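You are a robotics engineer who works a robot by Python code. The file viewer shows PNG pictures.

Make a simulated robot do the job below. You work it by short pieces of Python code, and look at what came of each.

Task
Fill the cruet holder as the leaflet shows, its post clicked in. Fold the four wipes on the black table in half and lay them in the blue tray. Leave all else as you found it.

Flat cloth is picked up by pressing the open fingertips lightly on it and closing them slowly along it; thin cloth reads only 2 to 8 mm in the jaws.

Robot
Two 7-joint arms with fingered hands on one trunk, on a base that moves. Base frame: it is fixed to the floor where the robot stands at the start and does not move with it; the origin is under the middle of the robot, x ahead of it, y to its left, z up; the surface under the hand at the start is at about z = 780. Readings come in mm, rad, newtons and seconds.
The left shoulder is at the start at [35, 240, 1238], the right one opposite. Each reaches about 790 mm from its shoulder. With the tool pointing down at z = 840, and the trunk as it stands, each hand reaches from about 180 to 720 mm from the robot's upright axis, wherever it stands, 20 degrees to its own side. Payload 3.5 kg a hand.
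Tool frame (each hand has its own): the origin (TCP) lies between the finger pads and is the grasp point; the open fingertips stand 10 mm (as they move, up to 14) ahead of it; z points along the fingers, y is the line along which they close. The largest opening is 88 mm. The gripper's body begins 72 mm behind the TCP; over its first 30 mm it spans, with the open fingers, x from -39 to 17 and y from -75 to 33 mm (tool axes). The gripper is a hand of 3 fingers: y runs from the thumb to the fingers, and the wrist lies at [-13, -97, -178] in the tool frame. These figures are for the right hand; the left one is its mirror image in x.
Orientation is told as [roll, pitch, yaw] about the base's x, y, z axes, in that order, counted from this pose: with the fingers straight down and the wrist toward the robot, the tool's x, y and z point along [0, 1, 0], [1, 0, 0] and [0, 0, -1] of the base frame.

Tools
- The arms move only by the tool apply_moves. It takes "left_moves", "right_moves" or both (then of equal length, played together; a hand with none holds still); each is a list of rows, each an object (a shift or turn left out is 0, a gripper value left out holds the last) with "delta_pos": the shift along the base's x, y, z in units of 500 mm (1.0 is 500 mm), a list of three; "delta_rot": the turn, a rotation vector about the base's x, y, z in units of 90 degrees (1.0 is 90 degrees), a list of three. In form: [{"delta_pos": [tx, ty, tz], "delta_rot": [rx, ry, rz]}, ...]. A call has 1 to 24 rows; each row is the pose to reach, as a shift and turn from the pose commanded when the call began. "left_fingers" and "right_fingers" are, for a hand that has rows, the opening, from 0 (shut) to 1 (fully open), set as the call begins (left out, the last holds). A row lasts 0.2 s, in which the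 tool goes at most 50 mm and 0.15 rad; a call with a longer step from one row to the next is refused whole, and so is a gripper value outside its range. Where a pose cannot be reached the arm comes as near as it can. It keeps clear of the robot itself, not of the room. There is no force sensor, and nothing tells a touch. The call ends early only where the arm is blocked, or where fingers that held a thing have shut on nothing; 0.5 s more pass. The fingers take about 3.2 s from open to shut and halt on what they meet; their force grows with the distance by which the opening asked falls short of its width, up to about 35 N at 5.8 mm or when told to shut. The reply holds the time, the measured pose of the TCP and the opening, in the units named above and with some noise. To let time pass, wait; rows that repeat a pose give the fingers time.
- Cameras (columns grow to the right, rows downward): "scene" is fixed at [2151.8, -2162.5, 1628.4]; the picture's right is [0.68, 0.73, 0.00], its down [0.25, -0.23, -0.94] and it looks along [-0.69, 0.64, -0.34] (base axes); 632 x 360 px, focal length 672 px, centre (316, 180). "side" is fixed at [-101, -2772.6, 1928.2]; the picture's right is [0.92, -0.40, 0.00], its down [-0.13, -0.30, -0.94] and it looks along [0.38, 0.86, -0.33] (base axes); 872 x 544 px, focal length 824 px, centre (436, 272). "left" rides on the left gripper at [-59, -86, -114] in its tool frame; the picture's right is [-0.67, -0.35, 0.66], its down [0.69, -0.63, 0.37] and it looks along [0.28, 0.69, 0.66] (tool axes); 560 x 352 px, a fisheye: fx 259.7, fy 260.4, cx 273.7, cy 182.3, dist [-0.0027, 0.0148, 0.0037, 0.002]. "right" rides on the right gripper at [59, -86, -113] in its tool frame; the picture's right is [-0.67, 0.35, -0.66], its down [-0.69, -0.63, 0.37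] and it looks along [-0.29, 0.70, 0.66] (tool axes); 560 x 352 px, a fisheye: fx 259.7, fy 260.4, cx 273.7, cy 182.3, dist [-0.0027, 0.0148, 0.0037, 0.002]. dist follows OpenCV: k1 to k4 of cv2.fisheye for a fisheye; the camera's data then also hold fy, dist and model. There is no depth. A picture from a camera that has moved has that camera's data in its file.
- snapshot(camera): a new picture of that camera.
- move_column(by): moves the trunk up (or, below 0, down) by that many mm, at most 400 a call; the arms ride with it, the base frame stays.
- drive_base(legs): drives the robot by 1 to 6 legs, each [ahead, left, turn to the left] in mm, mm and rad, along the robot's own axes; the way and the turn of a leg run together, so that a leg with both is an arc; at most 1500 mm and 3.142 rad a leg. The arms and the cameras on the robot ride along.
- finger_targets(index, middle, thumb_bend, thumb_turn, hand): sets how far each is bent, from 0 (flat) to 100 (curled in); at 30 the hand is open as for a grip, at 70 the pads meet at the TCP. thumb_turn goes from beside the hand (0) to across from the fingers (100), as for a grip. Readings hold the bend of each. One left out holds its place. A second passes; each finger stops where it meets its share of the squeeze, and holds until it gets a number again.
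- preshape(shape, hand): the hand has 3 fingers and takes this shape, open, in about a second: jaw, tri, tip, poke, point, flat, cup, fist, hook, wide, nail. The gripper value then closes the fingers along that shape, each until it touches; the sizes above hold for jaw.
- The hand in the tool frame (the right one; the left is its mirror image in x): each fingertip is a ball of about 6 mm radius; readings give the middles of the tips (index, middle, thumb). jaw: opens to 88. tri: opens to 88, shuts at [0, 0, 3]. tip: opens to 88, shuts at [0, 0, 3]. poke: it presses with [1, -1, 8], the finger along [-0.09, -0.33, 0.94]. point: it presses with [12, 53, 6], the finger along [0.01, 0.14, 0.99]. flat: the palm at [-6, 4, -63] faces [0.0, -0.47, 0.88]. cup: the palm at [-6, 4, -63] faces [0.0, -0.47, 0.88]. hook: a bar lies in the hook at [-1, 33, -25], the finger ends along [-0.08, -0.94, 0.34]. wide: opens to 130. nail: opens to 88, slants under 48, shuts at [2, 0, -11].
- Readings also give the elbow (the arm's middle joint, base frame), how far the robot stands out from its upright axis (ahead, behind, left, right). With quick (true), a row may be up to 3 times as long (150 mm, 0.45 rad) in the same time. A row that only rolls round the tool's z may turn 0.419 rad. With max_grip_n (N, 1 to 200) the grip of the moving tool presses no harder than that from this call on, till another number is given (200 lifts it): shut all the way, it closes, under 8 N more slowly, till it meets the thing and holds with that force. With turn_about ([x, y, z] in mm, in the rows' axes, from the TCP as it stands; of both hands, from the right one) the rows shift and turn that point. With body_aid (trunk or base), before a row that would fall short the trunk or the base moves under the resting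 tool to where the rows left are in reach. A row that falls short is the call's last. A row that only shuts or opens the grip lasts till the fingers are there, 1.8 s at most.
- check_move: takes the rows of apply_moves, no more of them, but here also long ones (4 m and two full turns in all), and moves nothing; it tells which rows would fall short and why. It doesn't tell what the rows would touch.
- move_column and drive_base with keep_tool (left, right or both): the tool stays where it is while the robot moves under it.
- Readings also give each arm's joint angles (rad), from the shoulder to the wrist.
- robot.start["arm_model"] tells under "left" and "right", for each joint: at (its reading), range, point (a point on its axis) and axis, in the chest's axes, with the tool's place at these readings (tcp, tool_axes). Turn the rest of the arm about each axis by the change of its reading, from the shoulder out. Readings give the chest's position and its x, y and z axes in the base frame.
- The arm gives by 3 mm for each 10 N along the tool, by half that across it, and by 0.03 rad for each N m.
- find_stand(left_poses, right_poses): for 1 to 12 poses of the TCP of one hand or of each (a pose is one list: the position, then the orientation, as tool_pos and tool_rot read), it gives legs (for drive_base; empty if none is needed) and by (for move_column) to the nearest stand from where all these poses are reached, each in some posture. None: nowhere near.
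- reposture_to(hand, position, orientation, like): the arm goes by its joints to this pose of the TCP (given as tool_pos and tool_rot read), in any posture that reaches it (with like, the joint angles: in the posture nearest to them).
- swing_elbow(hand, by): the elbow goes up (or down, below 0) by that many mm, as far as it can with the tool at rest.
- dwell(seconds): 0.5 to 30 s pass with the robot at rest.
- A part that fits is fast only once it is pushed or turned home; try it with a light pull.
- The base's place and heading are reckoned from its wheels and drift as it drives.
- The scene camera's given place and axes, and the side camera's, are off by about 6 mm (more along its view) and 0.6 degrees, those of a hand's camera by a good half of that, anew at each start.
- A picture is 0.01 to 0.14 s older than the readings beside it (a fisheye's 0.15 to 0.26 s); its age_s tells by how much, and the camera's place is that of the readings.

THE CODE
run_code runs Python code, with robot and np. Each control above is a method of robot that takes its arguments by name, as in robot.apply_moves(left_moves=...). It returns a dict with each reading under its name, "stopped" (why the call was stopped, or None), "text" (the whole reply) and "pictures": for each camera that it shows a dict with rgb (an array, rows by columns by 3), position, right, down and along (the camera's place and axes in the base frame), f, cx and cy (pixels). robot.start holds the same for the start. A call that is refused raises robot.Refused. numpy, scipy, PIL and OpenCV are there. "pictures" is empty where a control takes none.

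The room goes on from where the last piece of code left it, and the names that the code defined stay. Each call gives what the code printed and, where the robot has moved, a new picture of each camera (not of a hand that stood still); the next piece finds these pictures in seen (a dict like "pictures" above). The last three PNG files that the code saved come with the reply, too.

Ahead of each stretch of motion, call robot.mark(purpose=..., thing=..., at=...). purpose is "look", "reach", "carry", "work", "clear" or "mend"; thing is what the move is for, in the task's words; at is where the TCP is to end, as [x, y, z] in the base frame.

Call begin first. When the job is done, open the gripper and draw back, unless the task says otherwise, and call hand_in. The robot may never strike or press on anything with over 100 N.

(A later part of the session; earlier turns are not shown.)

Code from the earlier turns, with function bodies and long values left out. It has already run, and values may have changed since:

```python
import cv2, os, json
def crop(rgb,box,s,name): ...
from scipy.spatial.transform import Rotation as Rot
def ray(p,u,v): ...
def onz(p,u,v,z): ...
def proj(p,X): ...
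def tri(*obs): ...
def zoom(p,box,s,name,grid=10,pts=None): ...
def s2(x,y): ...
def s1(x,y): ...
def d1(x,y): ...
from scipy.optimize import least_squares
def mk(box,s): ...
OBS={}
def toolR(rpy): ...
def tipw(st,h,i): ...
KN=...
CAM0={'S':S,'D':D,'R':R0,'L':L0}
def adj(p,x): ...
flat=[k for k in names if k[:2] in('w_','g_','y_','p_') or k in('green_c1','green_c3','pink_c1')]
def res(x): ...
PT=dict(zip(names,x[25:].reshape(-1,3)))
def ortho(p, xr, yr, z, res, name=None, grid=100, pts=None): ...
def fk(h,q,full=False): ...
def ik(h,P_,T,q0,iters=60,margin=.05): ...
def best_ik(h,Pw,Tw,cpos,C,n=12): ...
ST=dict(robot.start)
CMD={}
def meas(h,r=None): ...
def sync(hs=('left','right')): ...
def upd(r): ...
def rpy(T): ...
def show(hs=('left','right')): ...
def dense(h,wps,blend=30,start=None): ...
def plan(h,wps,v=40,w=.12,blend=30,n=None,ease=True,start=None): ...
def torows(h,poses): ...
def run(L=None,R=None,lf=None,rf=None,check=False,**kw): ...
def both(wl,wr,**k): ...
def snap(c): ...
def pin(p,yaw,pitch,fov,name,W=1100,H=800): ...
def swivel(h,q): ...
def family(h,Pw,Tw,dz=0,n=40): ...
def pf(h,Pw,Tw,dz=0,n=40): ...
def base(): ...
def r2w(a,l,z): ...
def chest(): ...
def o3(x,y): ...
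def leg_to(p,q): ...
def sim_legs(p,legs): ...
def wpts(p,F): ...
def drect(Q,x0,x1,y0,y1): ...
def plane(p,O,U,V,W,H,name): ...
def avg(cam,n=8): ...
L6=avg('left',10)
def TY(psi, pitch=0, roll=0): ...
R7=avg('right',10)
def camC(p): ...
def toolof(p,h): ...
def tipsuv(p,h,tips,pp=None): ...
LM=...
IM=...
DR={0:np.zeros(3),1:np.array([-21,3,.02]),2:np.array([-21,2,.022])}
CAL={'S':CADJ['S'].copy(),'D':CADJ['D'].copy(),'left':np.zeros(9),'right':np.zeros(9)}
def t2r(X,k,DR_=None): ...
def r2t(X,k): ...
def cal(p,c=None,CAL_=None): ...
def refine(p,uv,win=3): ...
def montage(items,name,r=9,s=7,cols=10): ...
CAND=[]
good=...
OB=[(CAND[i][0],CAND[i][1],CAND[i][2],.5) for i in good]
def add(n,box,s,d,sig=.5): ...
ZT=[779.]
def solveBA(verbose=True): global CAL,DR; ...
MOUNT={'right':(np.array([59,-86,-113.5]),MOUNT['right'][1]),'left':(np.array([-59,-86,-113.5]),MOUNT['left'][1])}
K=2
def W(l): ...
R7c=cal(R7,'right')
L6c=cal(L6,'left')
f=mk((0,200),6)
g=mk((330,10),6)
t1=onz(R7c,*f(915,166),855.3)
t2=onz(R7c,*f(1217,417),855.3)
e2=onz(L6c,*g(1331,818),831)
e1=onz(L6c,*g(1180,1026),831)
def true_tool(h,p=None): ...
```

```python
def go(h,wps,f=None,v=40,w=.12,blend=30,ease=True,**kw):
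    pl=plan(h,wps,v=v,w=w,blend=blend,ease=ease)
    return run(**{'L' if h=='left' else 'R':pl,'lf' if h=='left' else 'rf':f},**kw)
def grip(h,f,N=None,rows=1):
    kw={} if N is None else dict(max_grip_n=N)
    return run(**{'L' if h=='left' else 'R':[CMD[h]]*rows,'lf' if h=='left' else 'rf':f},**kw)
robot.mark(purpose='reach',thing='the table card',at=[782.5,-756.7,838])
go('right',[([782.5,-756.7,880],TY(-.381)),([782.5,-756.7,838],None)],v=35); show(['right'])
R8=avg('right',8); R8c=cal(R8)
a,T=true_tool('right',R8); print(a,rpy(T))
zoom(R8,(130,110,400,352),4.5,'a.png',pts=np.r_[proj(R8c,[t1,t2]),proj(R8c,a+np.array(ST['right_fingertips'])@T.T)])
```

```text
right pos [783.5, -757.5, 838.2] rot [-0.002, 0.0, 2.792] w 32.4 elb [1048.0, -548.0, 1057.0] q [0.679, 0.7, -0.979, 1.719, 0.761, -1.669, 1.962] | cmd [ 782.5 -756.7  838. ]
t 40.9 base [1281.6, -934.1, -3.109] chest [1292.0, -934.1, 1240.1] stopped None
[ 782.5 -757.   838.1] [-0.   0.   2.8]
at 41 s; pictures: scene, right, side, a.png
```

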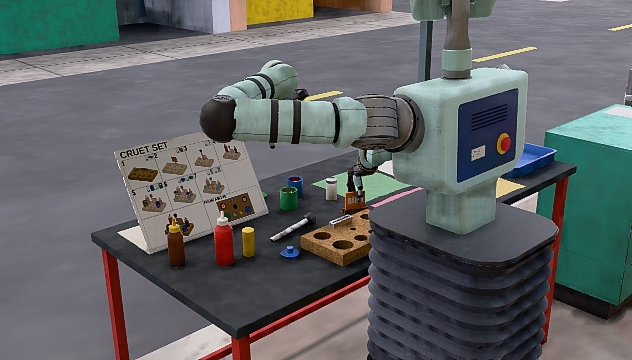

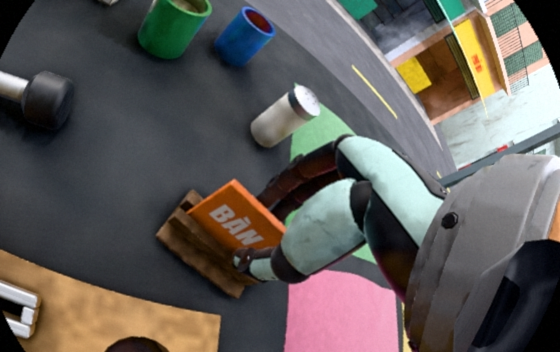

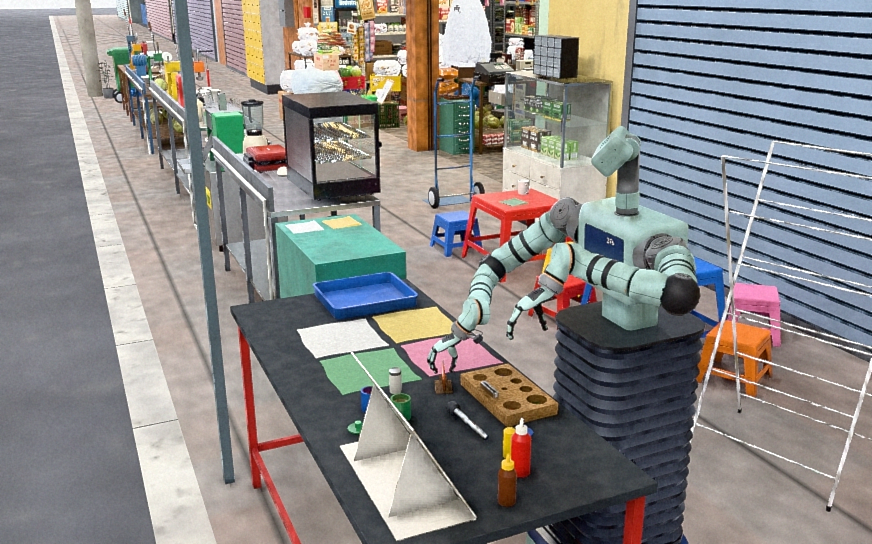

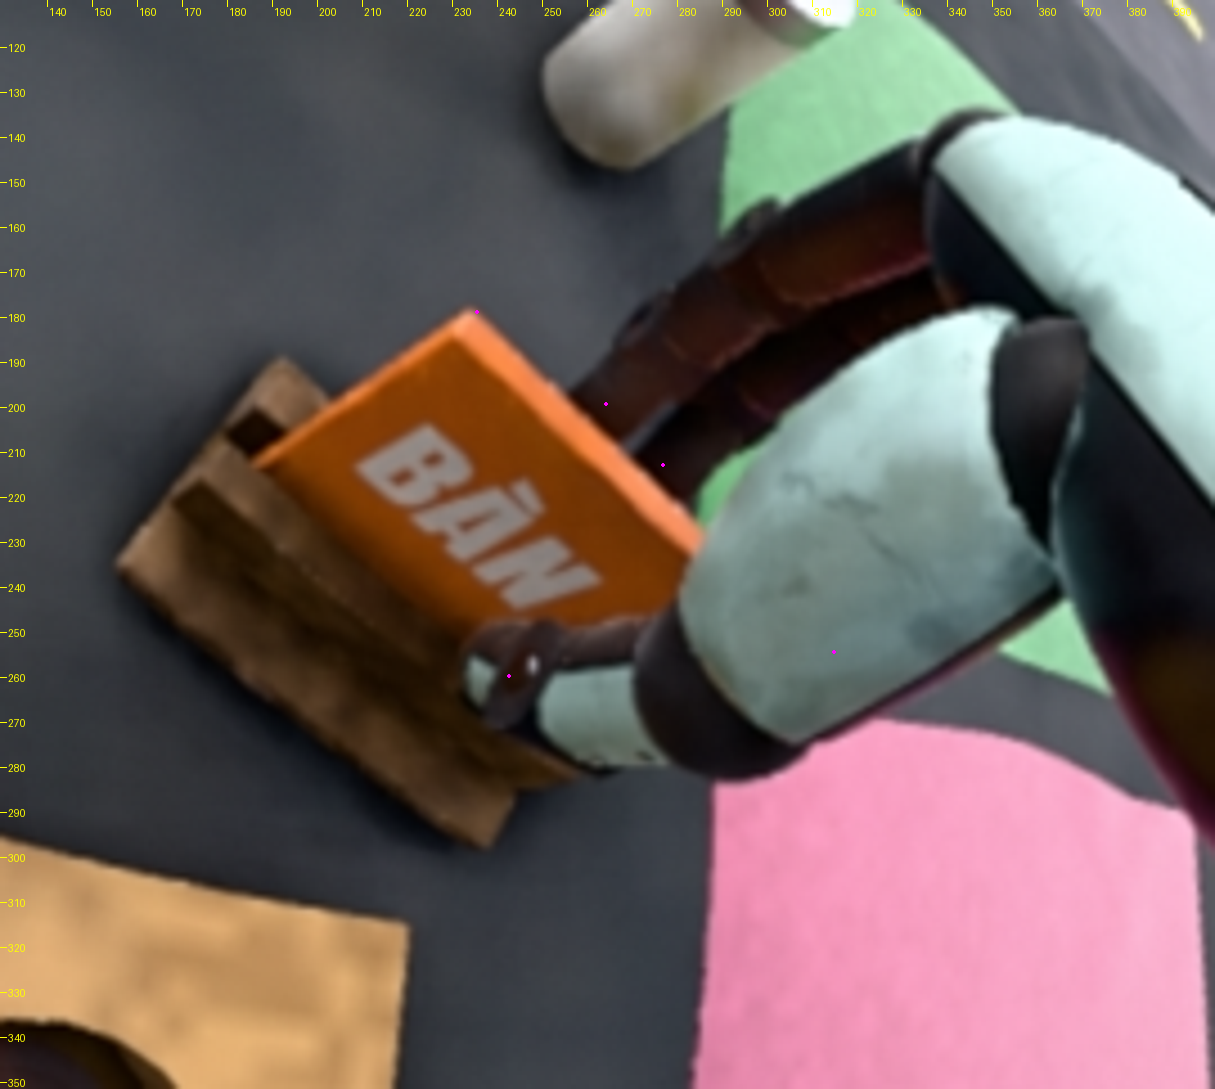

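```python
grip('right',0,N=14); show(['right']); print(ST['right_fingertips'],ST['right_bend'])
R9=avg('right',6)
zoom(R9,(130,110,400,352),4.5,'a.png')
```

```text
right pos [783.5, -757.5, 838.5] rot [0.0, -0.002, 2.792] w 0.0 elb [1048.0, -548.0, 1057.0] q [0.679, 0.7, -0.979, 1.719, 0.761, -1.669, 1.963] | cmd [ 782.5 -756.7  838. ]
t 43.0 base [1281.6, -934.1, -3.109] chest [1292.0, -934.1, 1240.1] stopped None
[[4.3, 2.2, 3.2], [-8.5, 4.2, 2.9], [-1.0, -8.6, 1.8]] [70.0, 70.0, 67.0, 100.0]
at 43 s; pictures: scene, right, side, a.png
```

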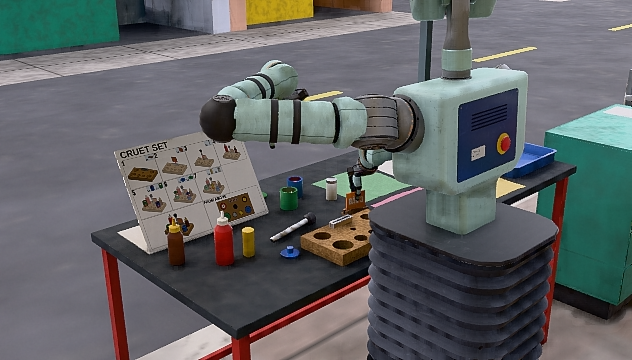

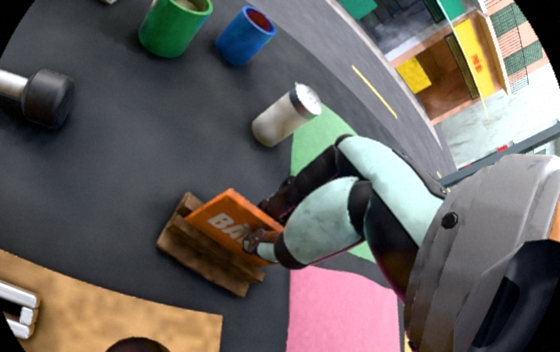

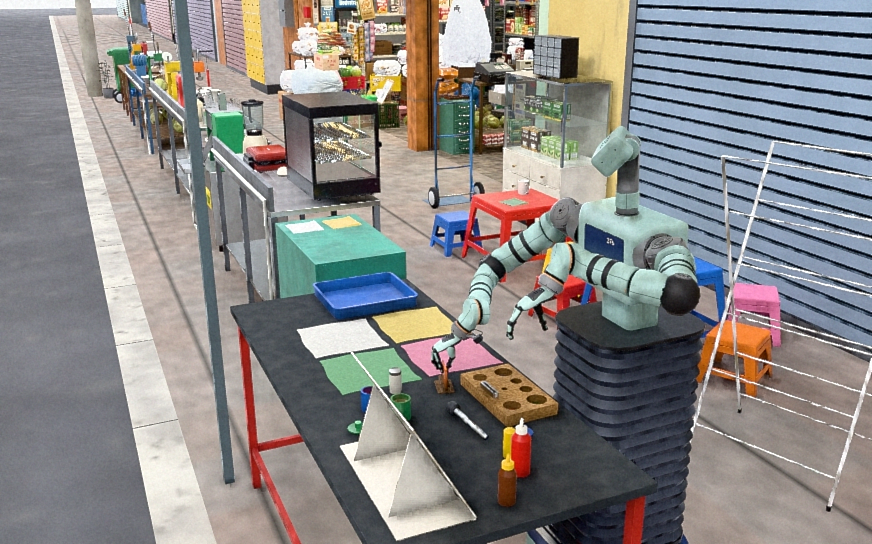

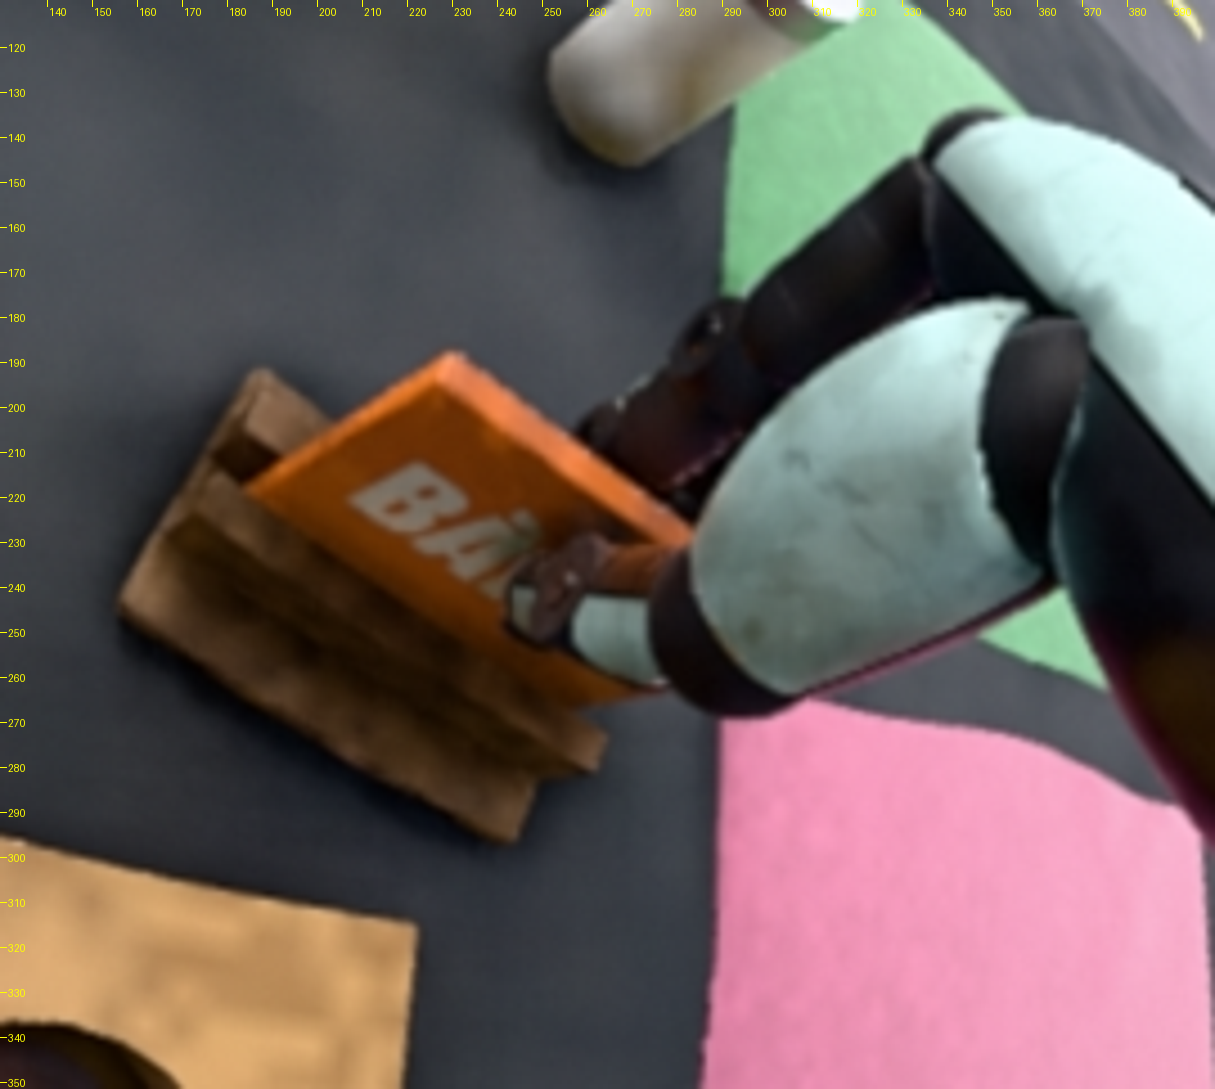

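```python
robot.mark(purpose='carry',thing='the table card',at=[865,-897,868])
go('right',[([783,-756.7,846],None)],v=4,ease=False); show(['right'])
R10=avg('right',4)
zoom(R10,(130,110,400,352),4.5,'a.png')
```

```text
right pos [784.3, -757.4, 846.0] rot [0.0, -0.002, 2.794] w 0.0 elb [1048.0, -546.0, 1059.0] q [0.681, 0.707, -0.967, 1.742, 0.78, -1.693, 1.967] | cmd [ 783.  -756.7  846. ]
t 43.9 base [1281.6, -934.1, -3.109] chest [1292.0, -934.1, 1240.1] stopped None
at 44 s; pictures: scene, right, side, a.png
```

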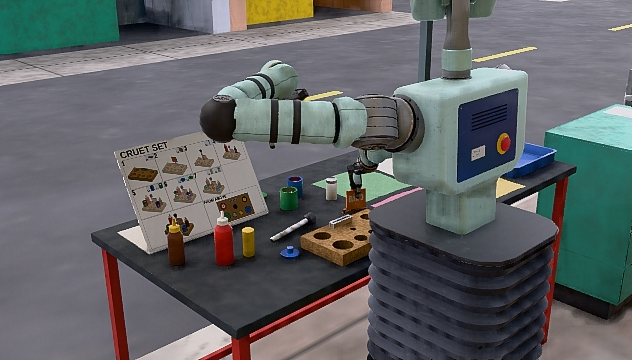

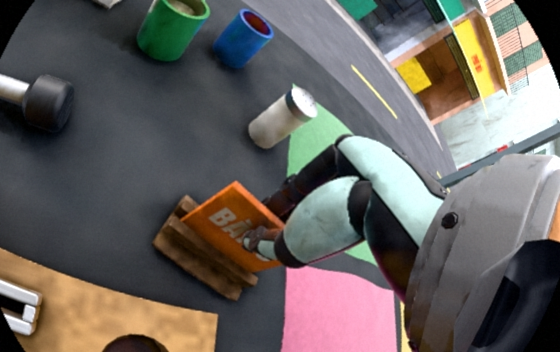

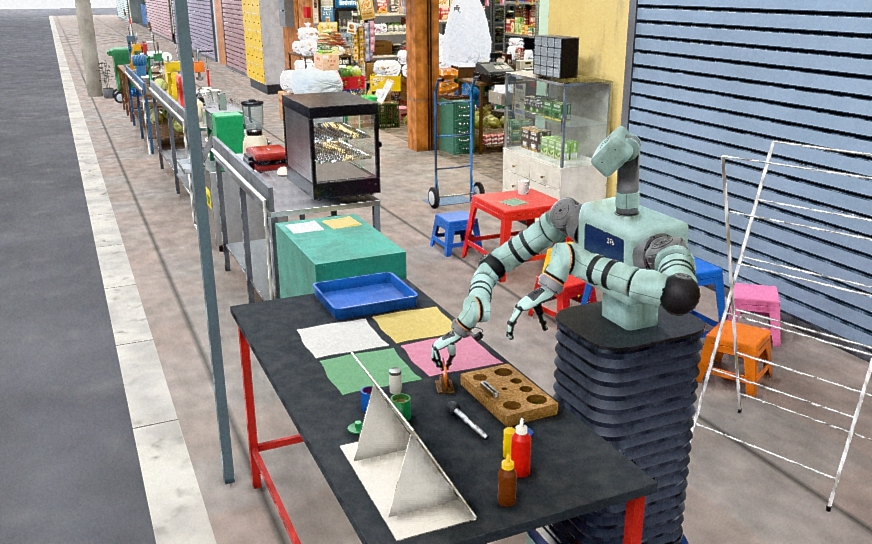

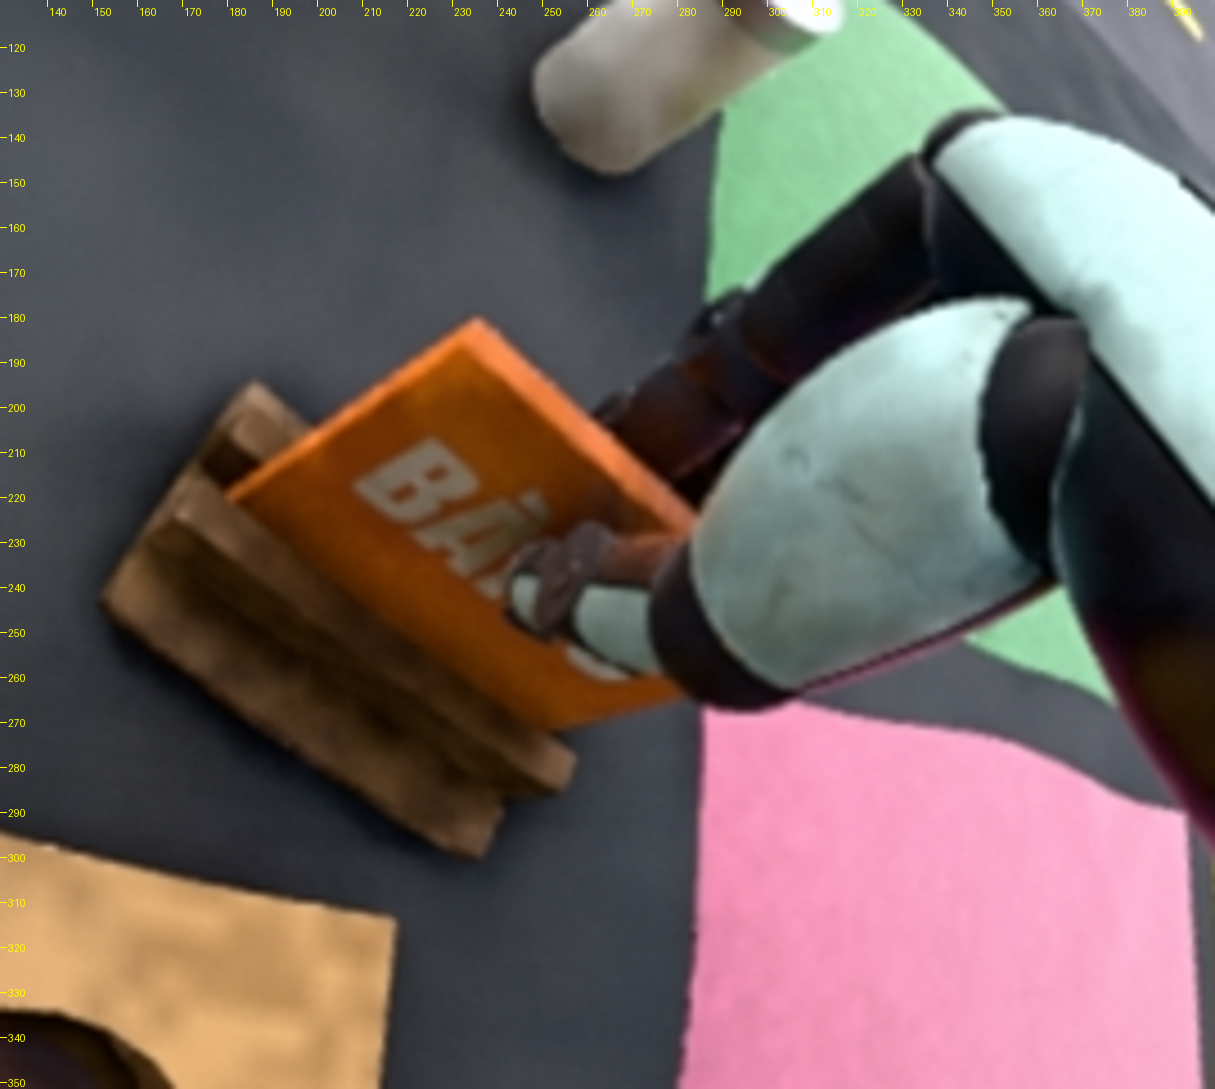

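```python
pl=plan('right',[([783,-756.7,868],None)],v=9,ease=False)
pl+=plan('right',[([783,-756.7,912],None),([865,-897,912],TY(.008)),([865,-897,897],None)],v=35,start=pl[-1],blend=25)
run(R=pl); show(['right']); print(ST['right_fingertips'])
R11=avg('right',8); R11c=cal(R11); L7=avg('left',8); L7c=cal(L7)
zoom(R11,(100,130,330,352),5,'a.png',pts=proj(R11c,[[866.7,-931.7,831],[864,-862,831]]))
zoom(L7,(470,100,560,220),9,'b.png')
```

```text
right pos [866.0, -898.6, 898.0] rot [-0.003, -0.002, -3.096] w 0.0 elb [1025.0, -602.0, 1046.0] q [0.761, 0.52, -1.084, 1.998, 0.88, -1.96, 1.963] | cmd [ 865. -897.  897.]
t 46.6 base [1281.6, -934.1, -3.109] chest [1292.1, -934.3, 1240.1] stopped None
[[10.3, 0.8, 3.1], [-8.0, 3.8, 2.3], [0.7, -9.8, 1.8]]
at 47 s; pictures: scene, right, side, a.png, b.png
```

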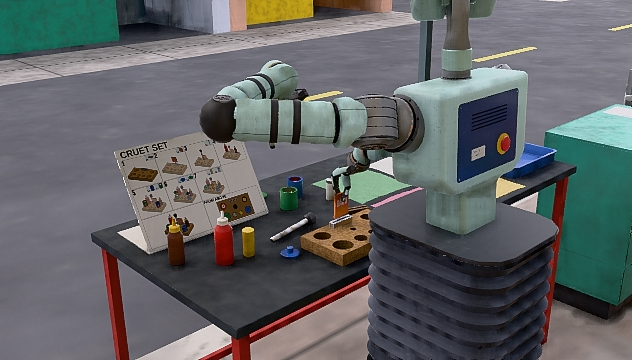

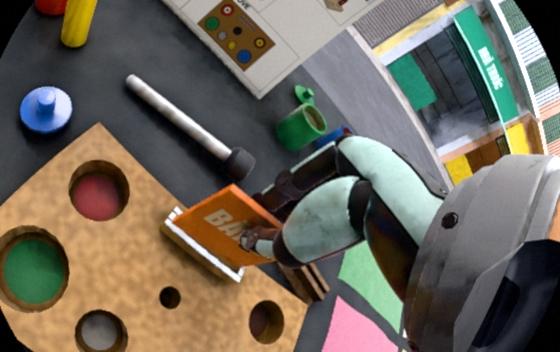

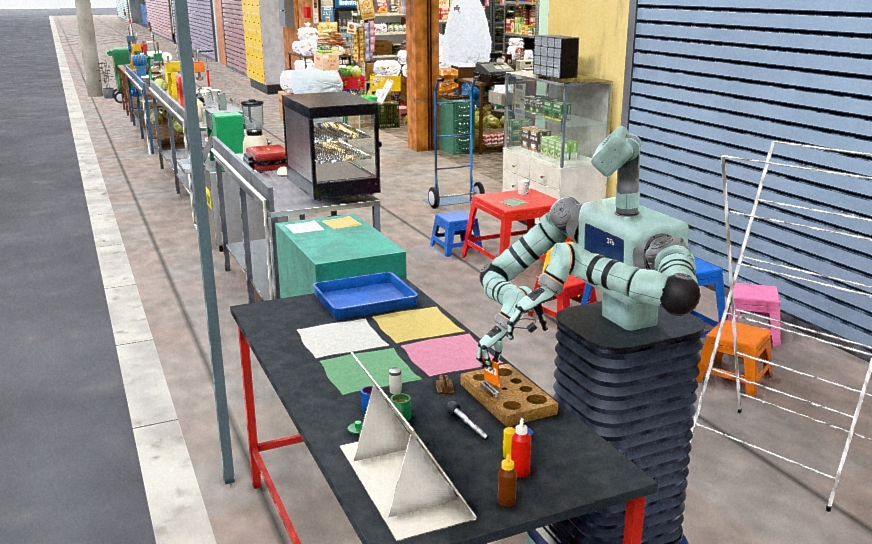

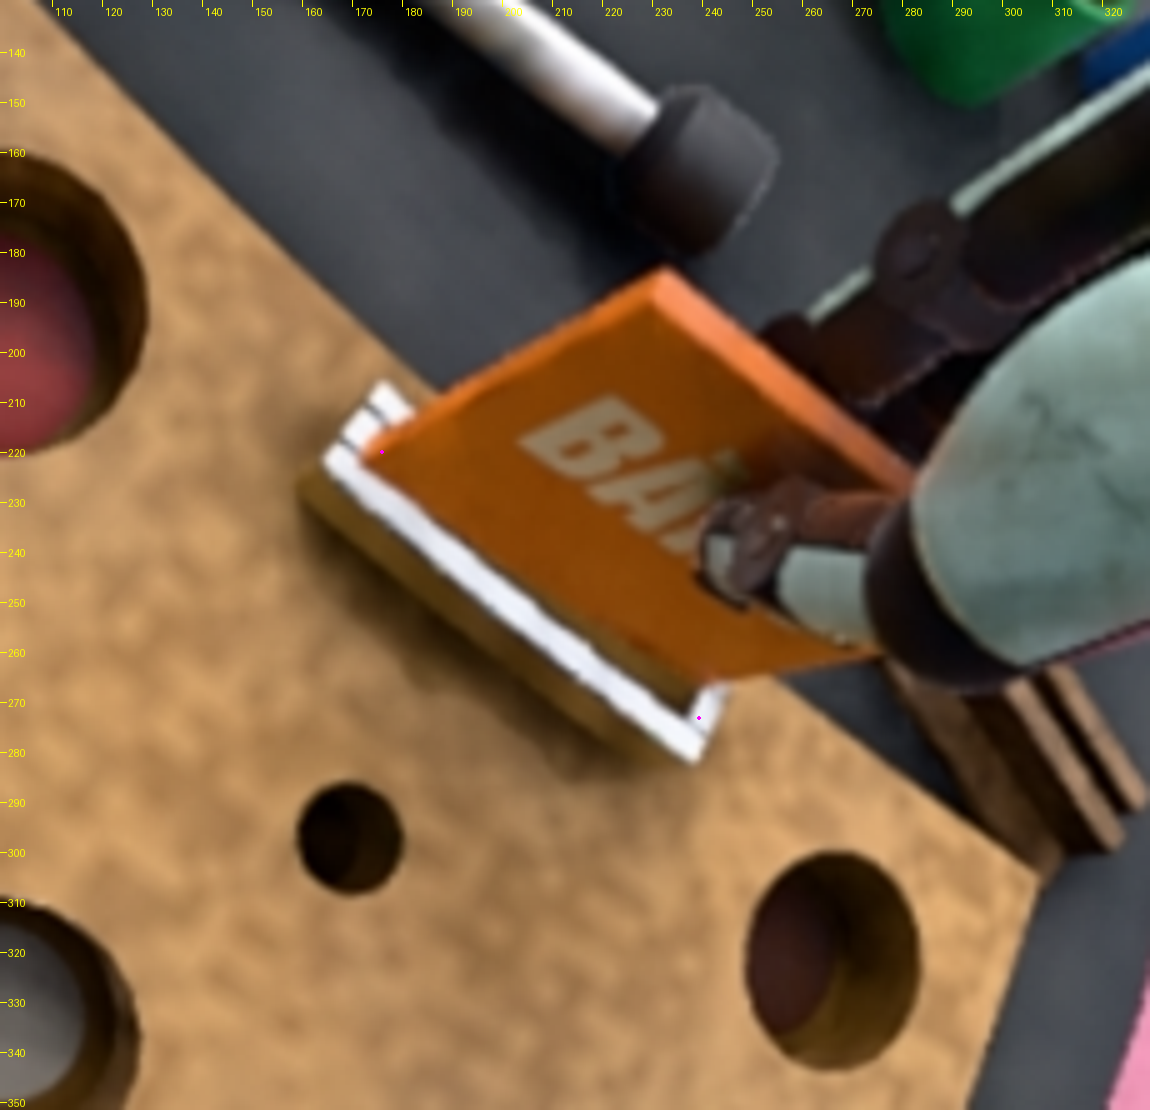

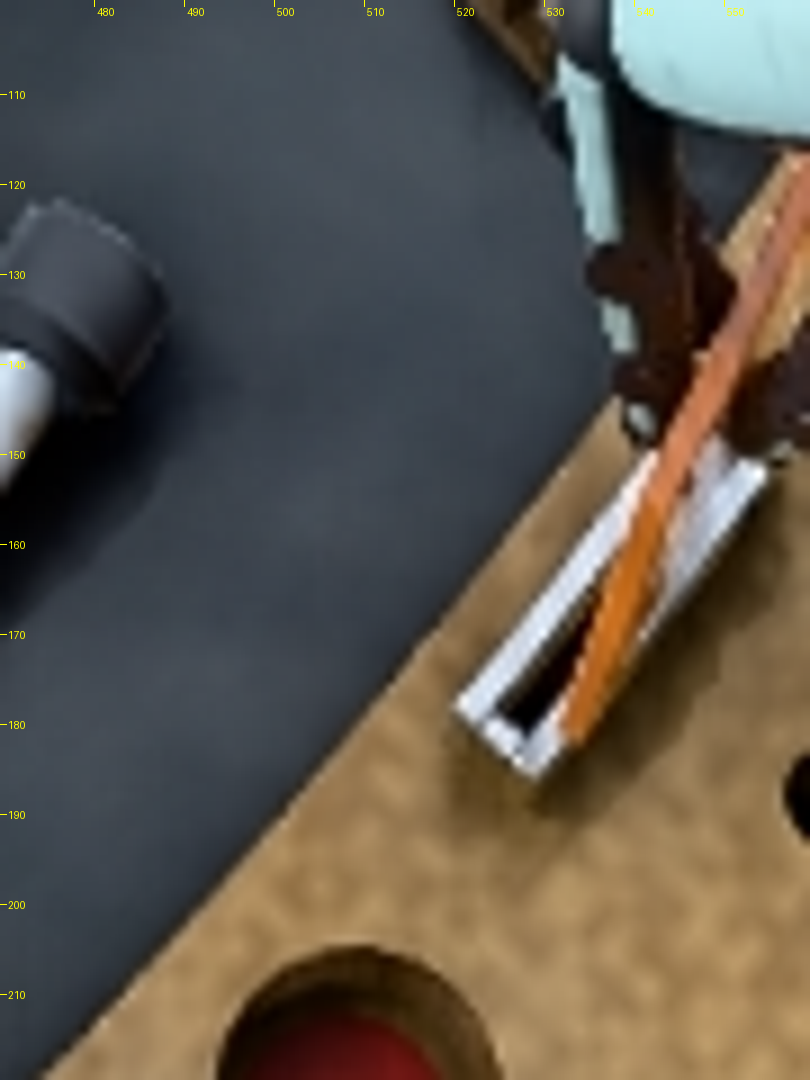

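```python
def autopick(n,p,c,k,labels,name='c.png',win=4,sig=.5):
    IM[n]=(p,c,k); out=[]
    for l in labels:
        uv=proj(cal(p,c),t2r(LM[l],k))
        if 4<uv[0]<555 and 3<uv[1]<348 and np.hypot(uv[0]-274,uv[1]-182)<296: out.append((n,l,refine(p,uv,win),uv))
    return out
CORN=flat+['g_10','holder_nearx_-y','holder_nearx_+y','holder_farx_-y','holder_farx_+y','leaf_br','leaf_back2','m_c1','m_c2']
C1=autopick('R8',R8,'right',2,CORN)+autopick('R11',R11,'right',2,CORN)+autopick('L7',L7,'left',2,CORN)
montage([(f'{i} {n} {l[-9:]}',IM[n][0],a,b) for i,(n,l,a,b) in enumerate(C1)],'a.png',cols=11)
ortho(R11c,(820,1040),(-1060,-740),815.7,.25,'b.png',grid=20,pts=[W(l) for l in LM if l[:2]=='h_'])
zoom(R11,(0,0,330,170),4.5,'c.png')
```

```text
at 47 s; pictures: a.png, b.png, c.png
```

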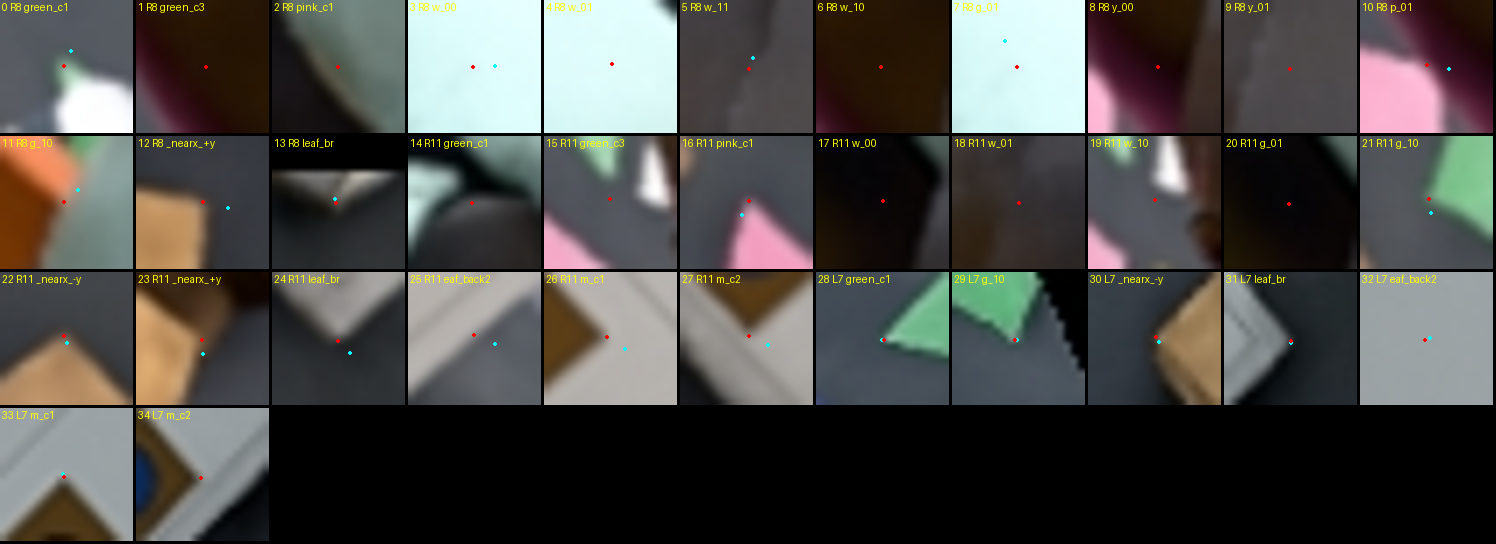

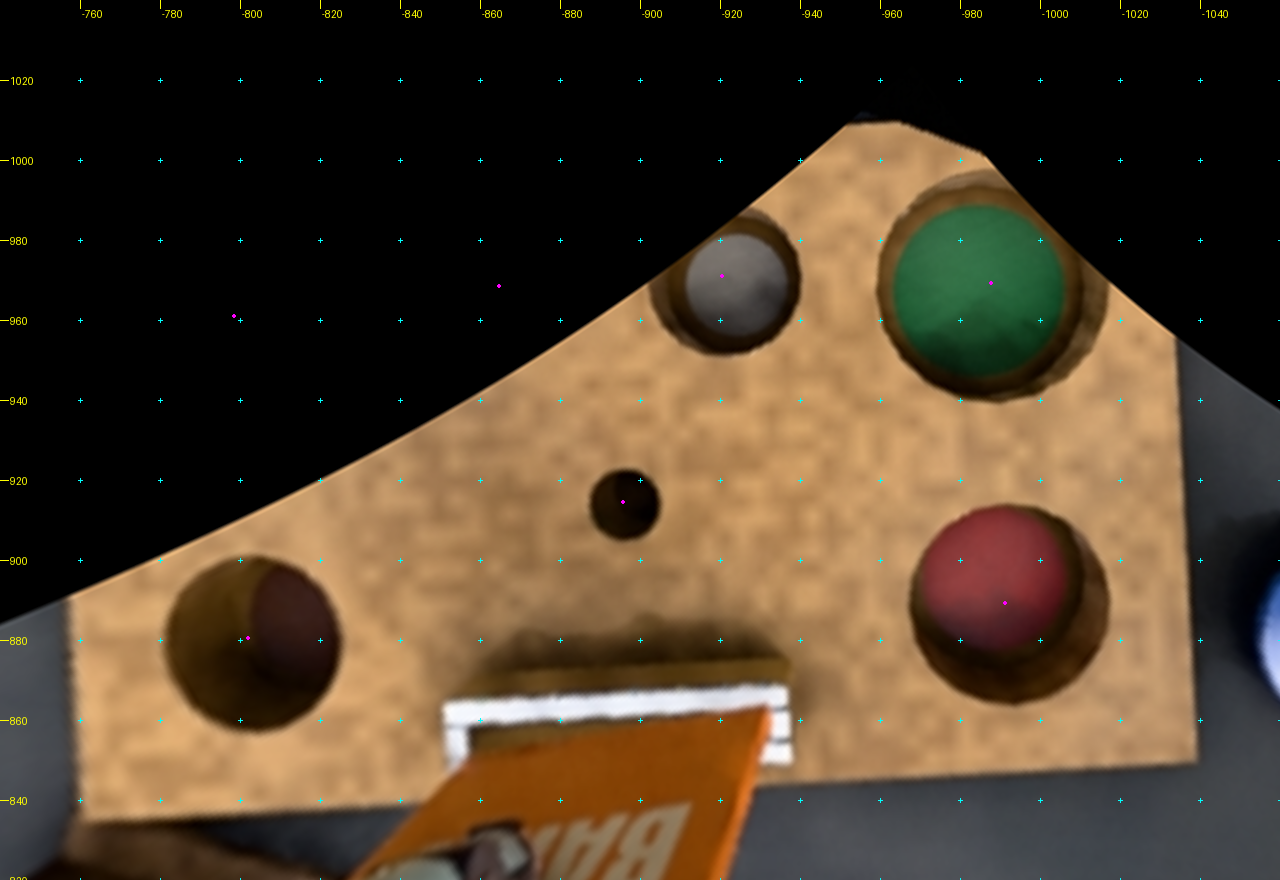

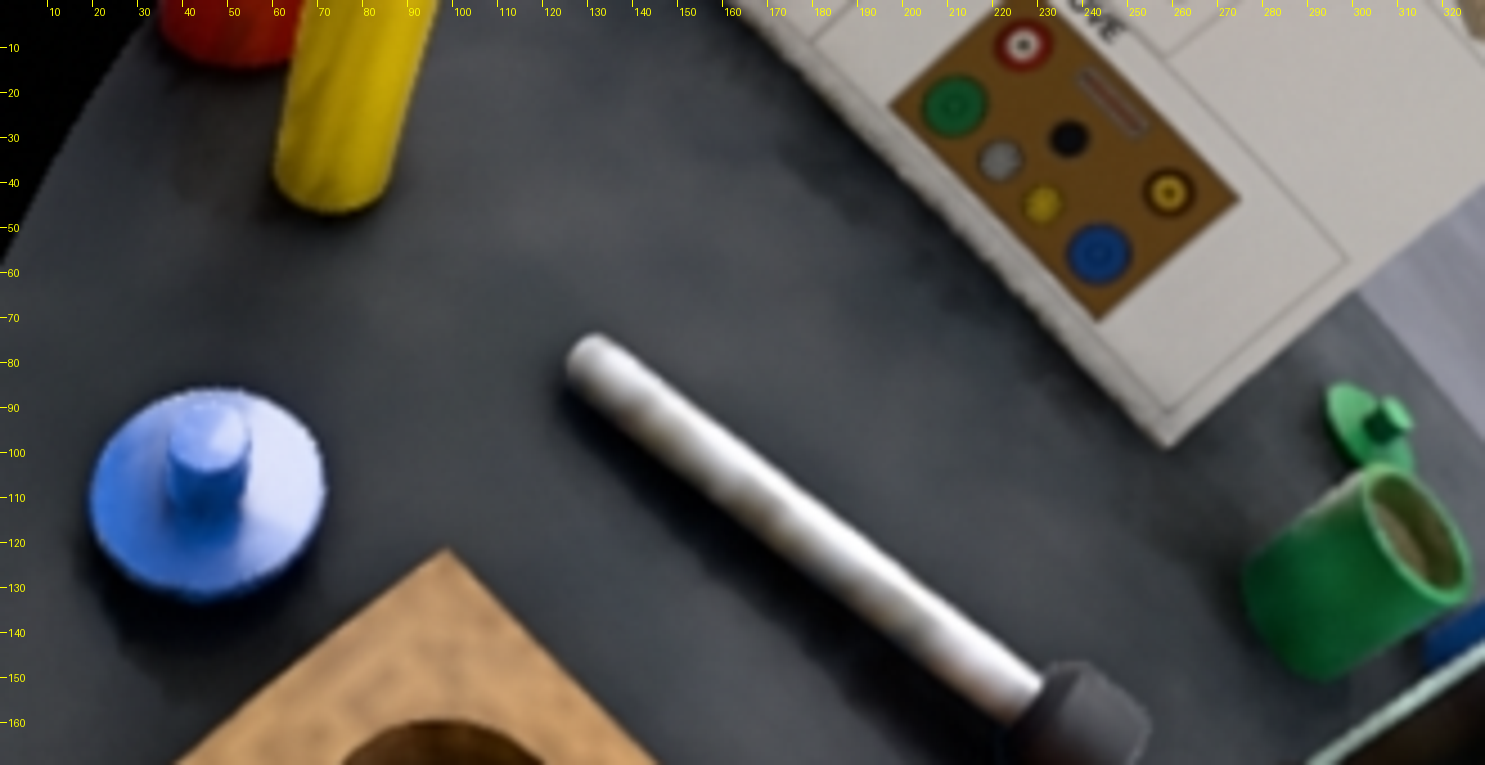

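```python
for i in(12,16,21,22,23,24,26,27,28,29,30,31,33,34): OB.append((*C1[i][:3],.5))
add('R11',(0,0),4.5,dict(m_red=(1023,45),m_green=(954,106),m_salt=(1001,161),m_yel=(1043,204),m_blue=(1099,254),m_brown=(1169,192),m_post=(1069,139),green_top=(1416,534),glid=(1397,412)))
add('R11',(100,130),5,dict(slot_c=(383,378),slot_d=(320,461),slot_b=(696,766)))
add('R8',(130,110),4.5,dict(card_t1=(464,322)))
add('L7',(470,100),9,dict(slot_c=(452,705),slot_d=(532,782),slot_e1=(512,722)))
def addo(n,pc,xr1,yr1,res,z,d,sig=.5):
    for l,(c,r_) in d.items(): OB.append((n,l,proj(pc,[xr1-r_*res,yr1-c*res,z]),sig))
addo('R11',R11c,1040,-740,.25,815.7,dict(h_brown=(253,643),h_post=(625,504),h_red=(1010,604),h_green=(993,286),h_salt=(725,280)))
OB[:]=[o for o in OB if not(o[0]=='L6' and o[1]=='slot_d')]
solveBA()
for l in LM:
    if l[:2]=='h_' or l[:4] in('slot','card','hold'): print(l,W(l))
R11c=cal(R11);L7c=cal(L7)
def linedist(p,A,B,uv):
    t=np.linspace(-.2,1.2,141)[:,None]; q=proj(p,A+t*(B-A)); i=np.argmin(np.linalg.norm(q[:-1]-uv,axis=1)); d=q[i+1]-q[i]; d/=np.linalg.norm(d)
    e=np.array(uv)-q[i]; return d[0]*e[1]-d[1]*e[0]
def cardpts(x):
    Rm=Rot.from_rotvec(x[3:6]).as_matrix(); w,h,t=x[6:9]   # origin bottom centre; local x to the robot, y along +y, z up
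    return lambda a,b,c: x[:3]+Rm@np.array([a*t/2,b*w/2,c*h])
def fitcard(pts,lines,x0):
    def res(x):
        P_=cardpts(x); r=[]
        for p,abc,uv in pts: r+=list((proj(p,P_(*abc))-uv)/.5)
        for p,a,b,uv in lines: r.append(linedist(p,P_(*a),P_(*b),uv)/.5)
        return r+list((x[6:9]-CD)/CDs)
    s=least_squares(res,x0); x=s.x; P_=cardpts(x)
    print('res',np.round(s.fun,1),'\nbottom',x[:3],'rot deg',np.degrees(x[3:6]),'dims',x[6:],'ends',P_(0,-1,0),P_(0,1,0)); return x
CD=np.array([67,70,4.]);CDs=np.array([1,5,.3])
f=mk((100,130),5);g=mk((470,100),9)
xc=fitcard([(R11c,(1,-1,1),f(651,298)),(R11c,(-1,-1,1),f(668,265)),(R11c,(1,-1,0),f(362,464)),(R11c,(1,1,0),f(703,685)),(L7c,(0,-1,0),g(572,742)),(L7c,(0,-1,1),g(648,500))],
  [(R11c,(1,-1,1),(1,1,1),f(900,492)),(R11c,(1,1,0),(1,1,1),f(880,658)),(L7c,(0,-1,1),(0,1,1),g(800,165))],np.r_[865,-897,845,0,0,0,CD])
```

```text
cost 46.9 n 561 zt 778.1 +- 1.6 zh 814.9 {0: [0.0, 0.0, 0.0], 1: [-21.0379, 6.1159, 0.0181], 2: [-21.1319, 2.1613, 0.02]}
left [-1.2  1.5 -1.8] +- [1.7 1.5 1.8] [-4.7 -0.8  1.8] +- [2.9 2.9 2.5] [ 0.5 -1.1  0.1] tool-frame shift [ 1.3 -1.8 -1.4]
right [ 3.2  0.3 -4.5] +- [1.4 1.1 1.2] [-2.9  3.8  4.2] +- [1.8 1.6 1.7] [-1.5  2.5  0.1] tool-frame shift [-1.  -2.2 -4.9]
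S rms 0.22 mean [0.0, 0.01] []
D rms 0.2 mean [0.01, 0.01] []
R0 rms 0.22 mean [-0.03, 0.08] []
L0 rms 0.14 mean [-0.02, -0.12] []
R1 rms 0.41 mean [-0.27, 0.36] []
R5 rms 0.12 mean [-0.04, -0.04] []
L5 rms 0.19 mean [0.26, 0.05] []
R6 rms 0.15 mean [0.11, 0.07] []
L6 rms 0.31 mean [-0.13, 0.2] []
R7 rms 0.35 mean [-0.27, -0.31] []
R8 rms 1.85 mean [2.35, -0.78] [('holder_nearx_+y', [2.4, 0.1]), ('card_t1', [2.3, -1.6])]
R11 rms 1.16 mean [0.69, 1.12] [('pink_c1', [-1.0, 1.7]), ('g_10', [-0.1, 1.6]), ('holder_nearx_+y', [-0.6, 1.4]), ('leaf_br', [0.9, 1.3]), ('m_c1', [1.4, 1.5]), ('m_c2', [1.5, 1.2]), ('m_red', [1.6, 1.2]), ('m_green', [1.6, 1.1]), ('m_salt', [1.4, 1.0]), ('m_yel', [1.4, 1.2]), ('m_blue', [1.4, 1.3]), ('m_brown', [1.5, 1.5]), ('m_post', [1.6, 1.2]), ('green_top', [1.5, 1.6]), ('glid', [1.6, 1.8])]
L7 rms 0.17 mean [0.04, -0.09] []
holder_nearx_-y [  849.5 -1037.8   814.9]
holder_farx_-y [ 1012.3 -1030.6   814.9]
holder_farx_+y [1002.1 -749.6  814.8]
holder_nearx_+y [ 836.8 -758.7  814.9]
holder_bot [ 1012.8 -1030.7   780.9]
h_red [ 889.1 -991.4  814.9]
h_green [ 968.9 -987.8  814.9]
h_salt [ 970.9 -920.7  814.9]
h_yel [ 968.5 -864.6  815. ]
h_blue [ 961.  -798.3  814.9]
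h_brown [ 881.  -801.8  815. ]
h_post [ 914.9 -895.2  814.9]
card_t1 [ 771.3 -787.7  854.3]
card_t2 [ 793.8 -724.   853.2]
slot1 [ 866.8 -936.1  829.8]
slot2 [ 864.8 -859.8  830. ]
slot_a [ 854.5 -857.8  830.9]
slot_b [ 872.7 -856.5  830.1]
slot_e2 [ 864.1 -862.1  833. ]
slot_c [ 858.4 -937.8  831.8]
slot_e1 [ 864.  -922.1  806.4]
slot_d [ 875.8 -936.8  830.3]
res [ 0.7 -0.4 -1.   0.6 -1.7 -0.1  0.9  1.6 -1.2 -1.9  0.7 -1.7 -0.2  1.9 -0.9 -0.2 -0.2  0.6] 
bottom [ 870.8 -902.3  846.1] rot deg [-3.8 -2.7 11.7] dims [66.8 69.   4.2] ends [ 877.5 -934.9  848.4] [ 864.1 -869.7  843.7]
at 47 s; pictures: none, as the robot has not moved
```

```python
import inspect
_src='''
def solveBA(verbose=True):
    global CAL,DR,EE
    cnt={}
    for n,l,uv,s in OB: cnt[l]=cnt.get(l,0)+1
    ls=[l for l in cnt if cnt[l]>1]
    for l in ls:
        if l not in LM:
            ob=[(n,uv) for n,l2,uv,s in OB if l2==l]; k=IM[ob[-1][0]][2]
            LM[l]=r2t(tri(*[(cal(IM[n][0],IM[n][1]),*uv) for n,uv in ob])[0],k)
    li={l:i for i,l in enumerate(ls)}; ks=[k for k in DR if k]; hn=[n for n in IM if IM[n][1] in('left','right')]
    G={n:[(li[l],uv,s) for n2,l,uv,s in OB if n2==n and l in li] for n in IM}
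    G={n:(np.array([g[0] for g in v]),np.array([g[1] for g in v]),np.array([g[2] for g in v])) for n,v in G.items() if v}
    fi=[li[l] for l in flat+['g_10'] if l in li]; hi=[li[l] for l in ls if l[:2]=='h_' or l.startswith('holder_') and l!='holder_bot']; si=[li[l] for l in ls if l[:4]=='slot']
    def unpack(x):
        C={'S':x[:6],'D':x[6:12],'left':x[12:21],'right':x[21:30]}; o=32
        Dd={0:np.zeros(3)}
        for k in ks: Dd[k]=x[o:o+3]; o+=3
        E={n:x[o+6*i:o+6*i+6] for i,n in enumerate(hn)}; o+=6*len(hn)
        return C,Dd,E,x[30],x[31],x[o:].reshape(-1,3)
    def res(x):
        C,Dd,E,zt,zh,X=unpack(x); r=[]
        for c in'SD': r+=[C[c][:3]/5,C[c][3:]/.008]
        for c in('left','right'): r+=[C[c][:3]/2.2,C[c][3:6]/.005,C[c][6:8]/1.5,C[c][8:]/.5]
        for n in hn: r+=[E[n][:3]/.7,E[n][3:]/.0025]
        for n,(ii,uv,s) in G.items():
            p,c,k=IM[n]; q=cal(p,c,C)
            if n in E: q=adj(q,E[n])
            r.append(((proj(q,t2r(X[ii],k,Dd))-uv)/s[:,None]).ravel())
        r+=[(X[fi,2]-zt-1.5)/.6,(X[hi,2]-zh)/.5,(X[si,2]-X[si,2].mean())/.4]
        for c,uv,Xk in KN: r.append((proj(adj(CAM0[c],C[c]),Xk)-uv)/1.)
        return np.concatenate(r)
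    x0=np.r_[CAL['S'],CAL['D'],CAL['left'],CAL['right'],ZT[0],815,np.concatenate([DR[k] for k in ks]),np.zeros(6*len(hn)),np.concatenate([LM[l] for l in ls])]
    sol=least_squares(res,x0,loss='soft_l1',x_scale='jac',max_nfev=30)
    C,Dd,E,zt,zh,X=unpack(sol.x); CAL={k:v.copy() for k,v in C.items()}; DR={k:v.copy() for k,v in Dd.items()}; ZT[0]=zt; EE={k:v.copy() for k,v in E.items()}
    for l in ls: LM[l]=X[li[l]].copy()
    print('cost',round(sol.cost,1),'n',len(sol.fun),'zt',round(zt,1),'zh',round(zh,1),{k:np.round(v,4).tolist() for k,v in DR.items()})
    for c in('left','right'): print(c,CAL[c][:3],np.round(CAL[c][3:6]*1000,1),CAL[c][6:],'tool-frame shift',MOUNT[c][1]@CAL[c][:3])
    for n,(ii,uv,s) in G.items():
        p,c,k=IM[n]; q=cal(p,c); q=adj(q,E[n]) if n in E else q; e=np.atleast_2d(proj(q,t2r(X[ii],k))-uv)
        print(n,'rms',np.round(np.sqrt((e**2).mean()),2),(E[n][:3],E[n][3:]*1000) if n in E else '',[(ls[i],np.round(x,1).tolist()) for i,x in zip(ii,e) if np.hypot(*x)>1.2])
'''
exec(_src); solveBA()
def cam(n): return adj(cal(IM[n][0],IM[n][1]),EE[n])
for l in LM:
    if l[:2]=='h_' or l[:4] in('slot','card','hold'): print(l,W(l))
R11c=cam('R11');L7c=cam('L7')
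xc=fitcard([(R11c,(1,-1,1),f(651,298)),(R11c,(-1,-1,1),f(668,265)),(R11c,(1,-1,0),f(362,464)),(R11c,(1,1,0),f(703,685)),(L7c,(0,-1,0),g(572,742)),(L7c,(0,-1,1),g(648,500))],
  [(R11c,(1,-1,1),(1,1,1),f(900,492)),(R11c,(1,1,0),(1,1,1),f(880,658)),(L7c,(0,-1,1),(0,1,1),g(800,165))],np.r_[865,-897,845,0,0,0,CD])
p=snap('right'); print(p['age_s'],np.abs(p['rgb'].astype(float)-R11['rgb']).mean())
```

```text
cost 39.3 n 569 zt 778.1 zh 814.9 {0: [0.0, 0.0, 0.0], 1: [-20.7949, 5.2393, 0.0185], 2: [-20.9939, 1.1161, 0.0201]}
left [-1.3  2.4 -1.2] [-2.7 -0.9  1.8] [ 0.4 -1.1  0. ] tool-frame shift [ 2.1 -1.9 -0.8]
right [ 3.   0.1 -4.7] [-2.6  3.8  4. ] [-1.4  2.   0.1] tool-frame shift [-0.7 -2.3 -5. ]
S rms 0.22  []
D rms 0.19  []
R0 rms 0.19 (array([-0.,  0.,  0.]), array([ 1.1,  0.7, -0.5])) []
L0 rms 0.07 (array([-0., -0.,  0.]), array([-0.1, -0.4, -0.2])) []
R1 rms 0.19 (array([-0.1,  0.1, -0.3]), array([1.8, 1.8, 0.7])) []
R5 rms 0.11 (array([-0. , -0. ,  0.1]), array([-0.1, -0. , -0. ])) []
L5 rms 0.06 (array([ 0.,  0., -0.]), array([-0. , -0.5, -0.4])) []
R6 rms 0.11 (array([-0.,  0., -0.]), array([-0.2, -0.6, -0.3])) []
L6 rms 0.27 (array([ 0.1, -0.3,  0. ]), array([-0.7, -0.1,  0.3])) []
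R7 rms 0.16 (array([ 0. , -0.3,  0. ]), array([-0. ,  1.1,  1. ])) []
R8 rms 0.23 (array([-0.2,  0.2,  2.1]), array([1.4, 0.3, 0.4])) []
R11 rms 0.18 (array([ 0.1,  0.3, -0.3]), array([-1.9,  1.4, -9.1])) []
L7 rms 0.15 (array([0. , 0. , 0.1]), array([ 0. , -0.2,  0.5])) []
holder_nearx_-y [  849.4 -1038.7   814.9]
holder_farx_-y [ 1012.3 -1031.4   815. ]
holder_farx_+y [1001.9 -750.5  814.9]
holder_nearx_+y [ 836.9 -759.3  814.9]
holder_bot [ 1012.7 -1031.5   781. ]
h_red [ 889.  -992.3  815. ]
h_green [ 968.8 -988.7  815. ]
h_salt [ 970.9 -921.6  815. ]
h_yel [ 968.4 -865.4  815. ]
h_blue [ 961.  -799.1  815. ]
h_brown [ 881.1 -802.6  814.9]
h_post [ 915.  -896.1  814.9]
card_t1 [ 771.2 -788.4  854.6]
card_t2 [ 793.8 -724.8  853.3]
slot1 [ 866.8 -937.2  830.3]
slot2 [ 864.8 -860.8  830.3]
slot_a [ 854.5 -858.6  830.4]
slot_b [ 872.8 -857.3  830.3]
slot_e2 [ 864.1 -863.   830.4]
slot_c [ 857.8 -938.4  830.4]
slot_e1 [ 867.1 -933.   830.4]
slot_d [ 875.8 -937.7  830.3]
res [ 0.6 -0.4 -1.1  0.6 -1.6  0.1  0.9  1.6 -1.1 -1.9  0.7 -2.3 -0.3  2.3 -1.3  0.4 -0.1  0.7] 
bottom [ 870.6 -901.9  844.3] rot deg [-3.9 -2.8 11.2] dims [67.4 69.3  4.2] ends [ 877.1 -934.9  846.8] [ 864.1 -869.   841.9]
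0.206 2.904690882034632
at 47 s; pictures: none, as the robot has not moved
```

```python
import time
time.sleep(.6)
R12=avg('right',8)
def shift(a,b,uv,r=14):
    A=a['rgb'].astype(np.float32).mean(2);B=b['rgb'].astype(np.float32).mean(2)
    p1,st_,er=cv2.calcOpticalFlowPyrLK(A.astype(np.uint8),B.astype(np.uint8),np.array(uv,np.float32).reshape(-1,1,2),None,winSize=(2*r+1,2*r+1),maxLevel=2)
    return p1.reshape(-1,2)-np.array(uv)
print(np.round(shift(R11,R12,[(243,56),(99,122),(170,297),(232,186),(215,215)]),2).tolist())
print(R11['position'],R12['position'],np.round(Rot.from_matrix(camC(R12)@camC(R11).T).as_rotvec(),4).tolist(),R12['age_s'])
print(robot.snapshot(camera='right')['text'])
```

```text
[[0.01, 0.05], [0.0, 0.05], [-0.01, 0.01], [0.02, 0.02], [0.02, 0.01]]
[ 955.  -955.3 1011.3] [ 955.  -955.3 1011.3] [0.0, 0.0, 0.0] 0.206
taken
at 47 s; pictures: none, as the robot has not moved
```

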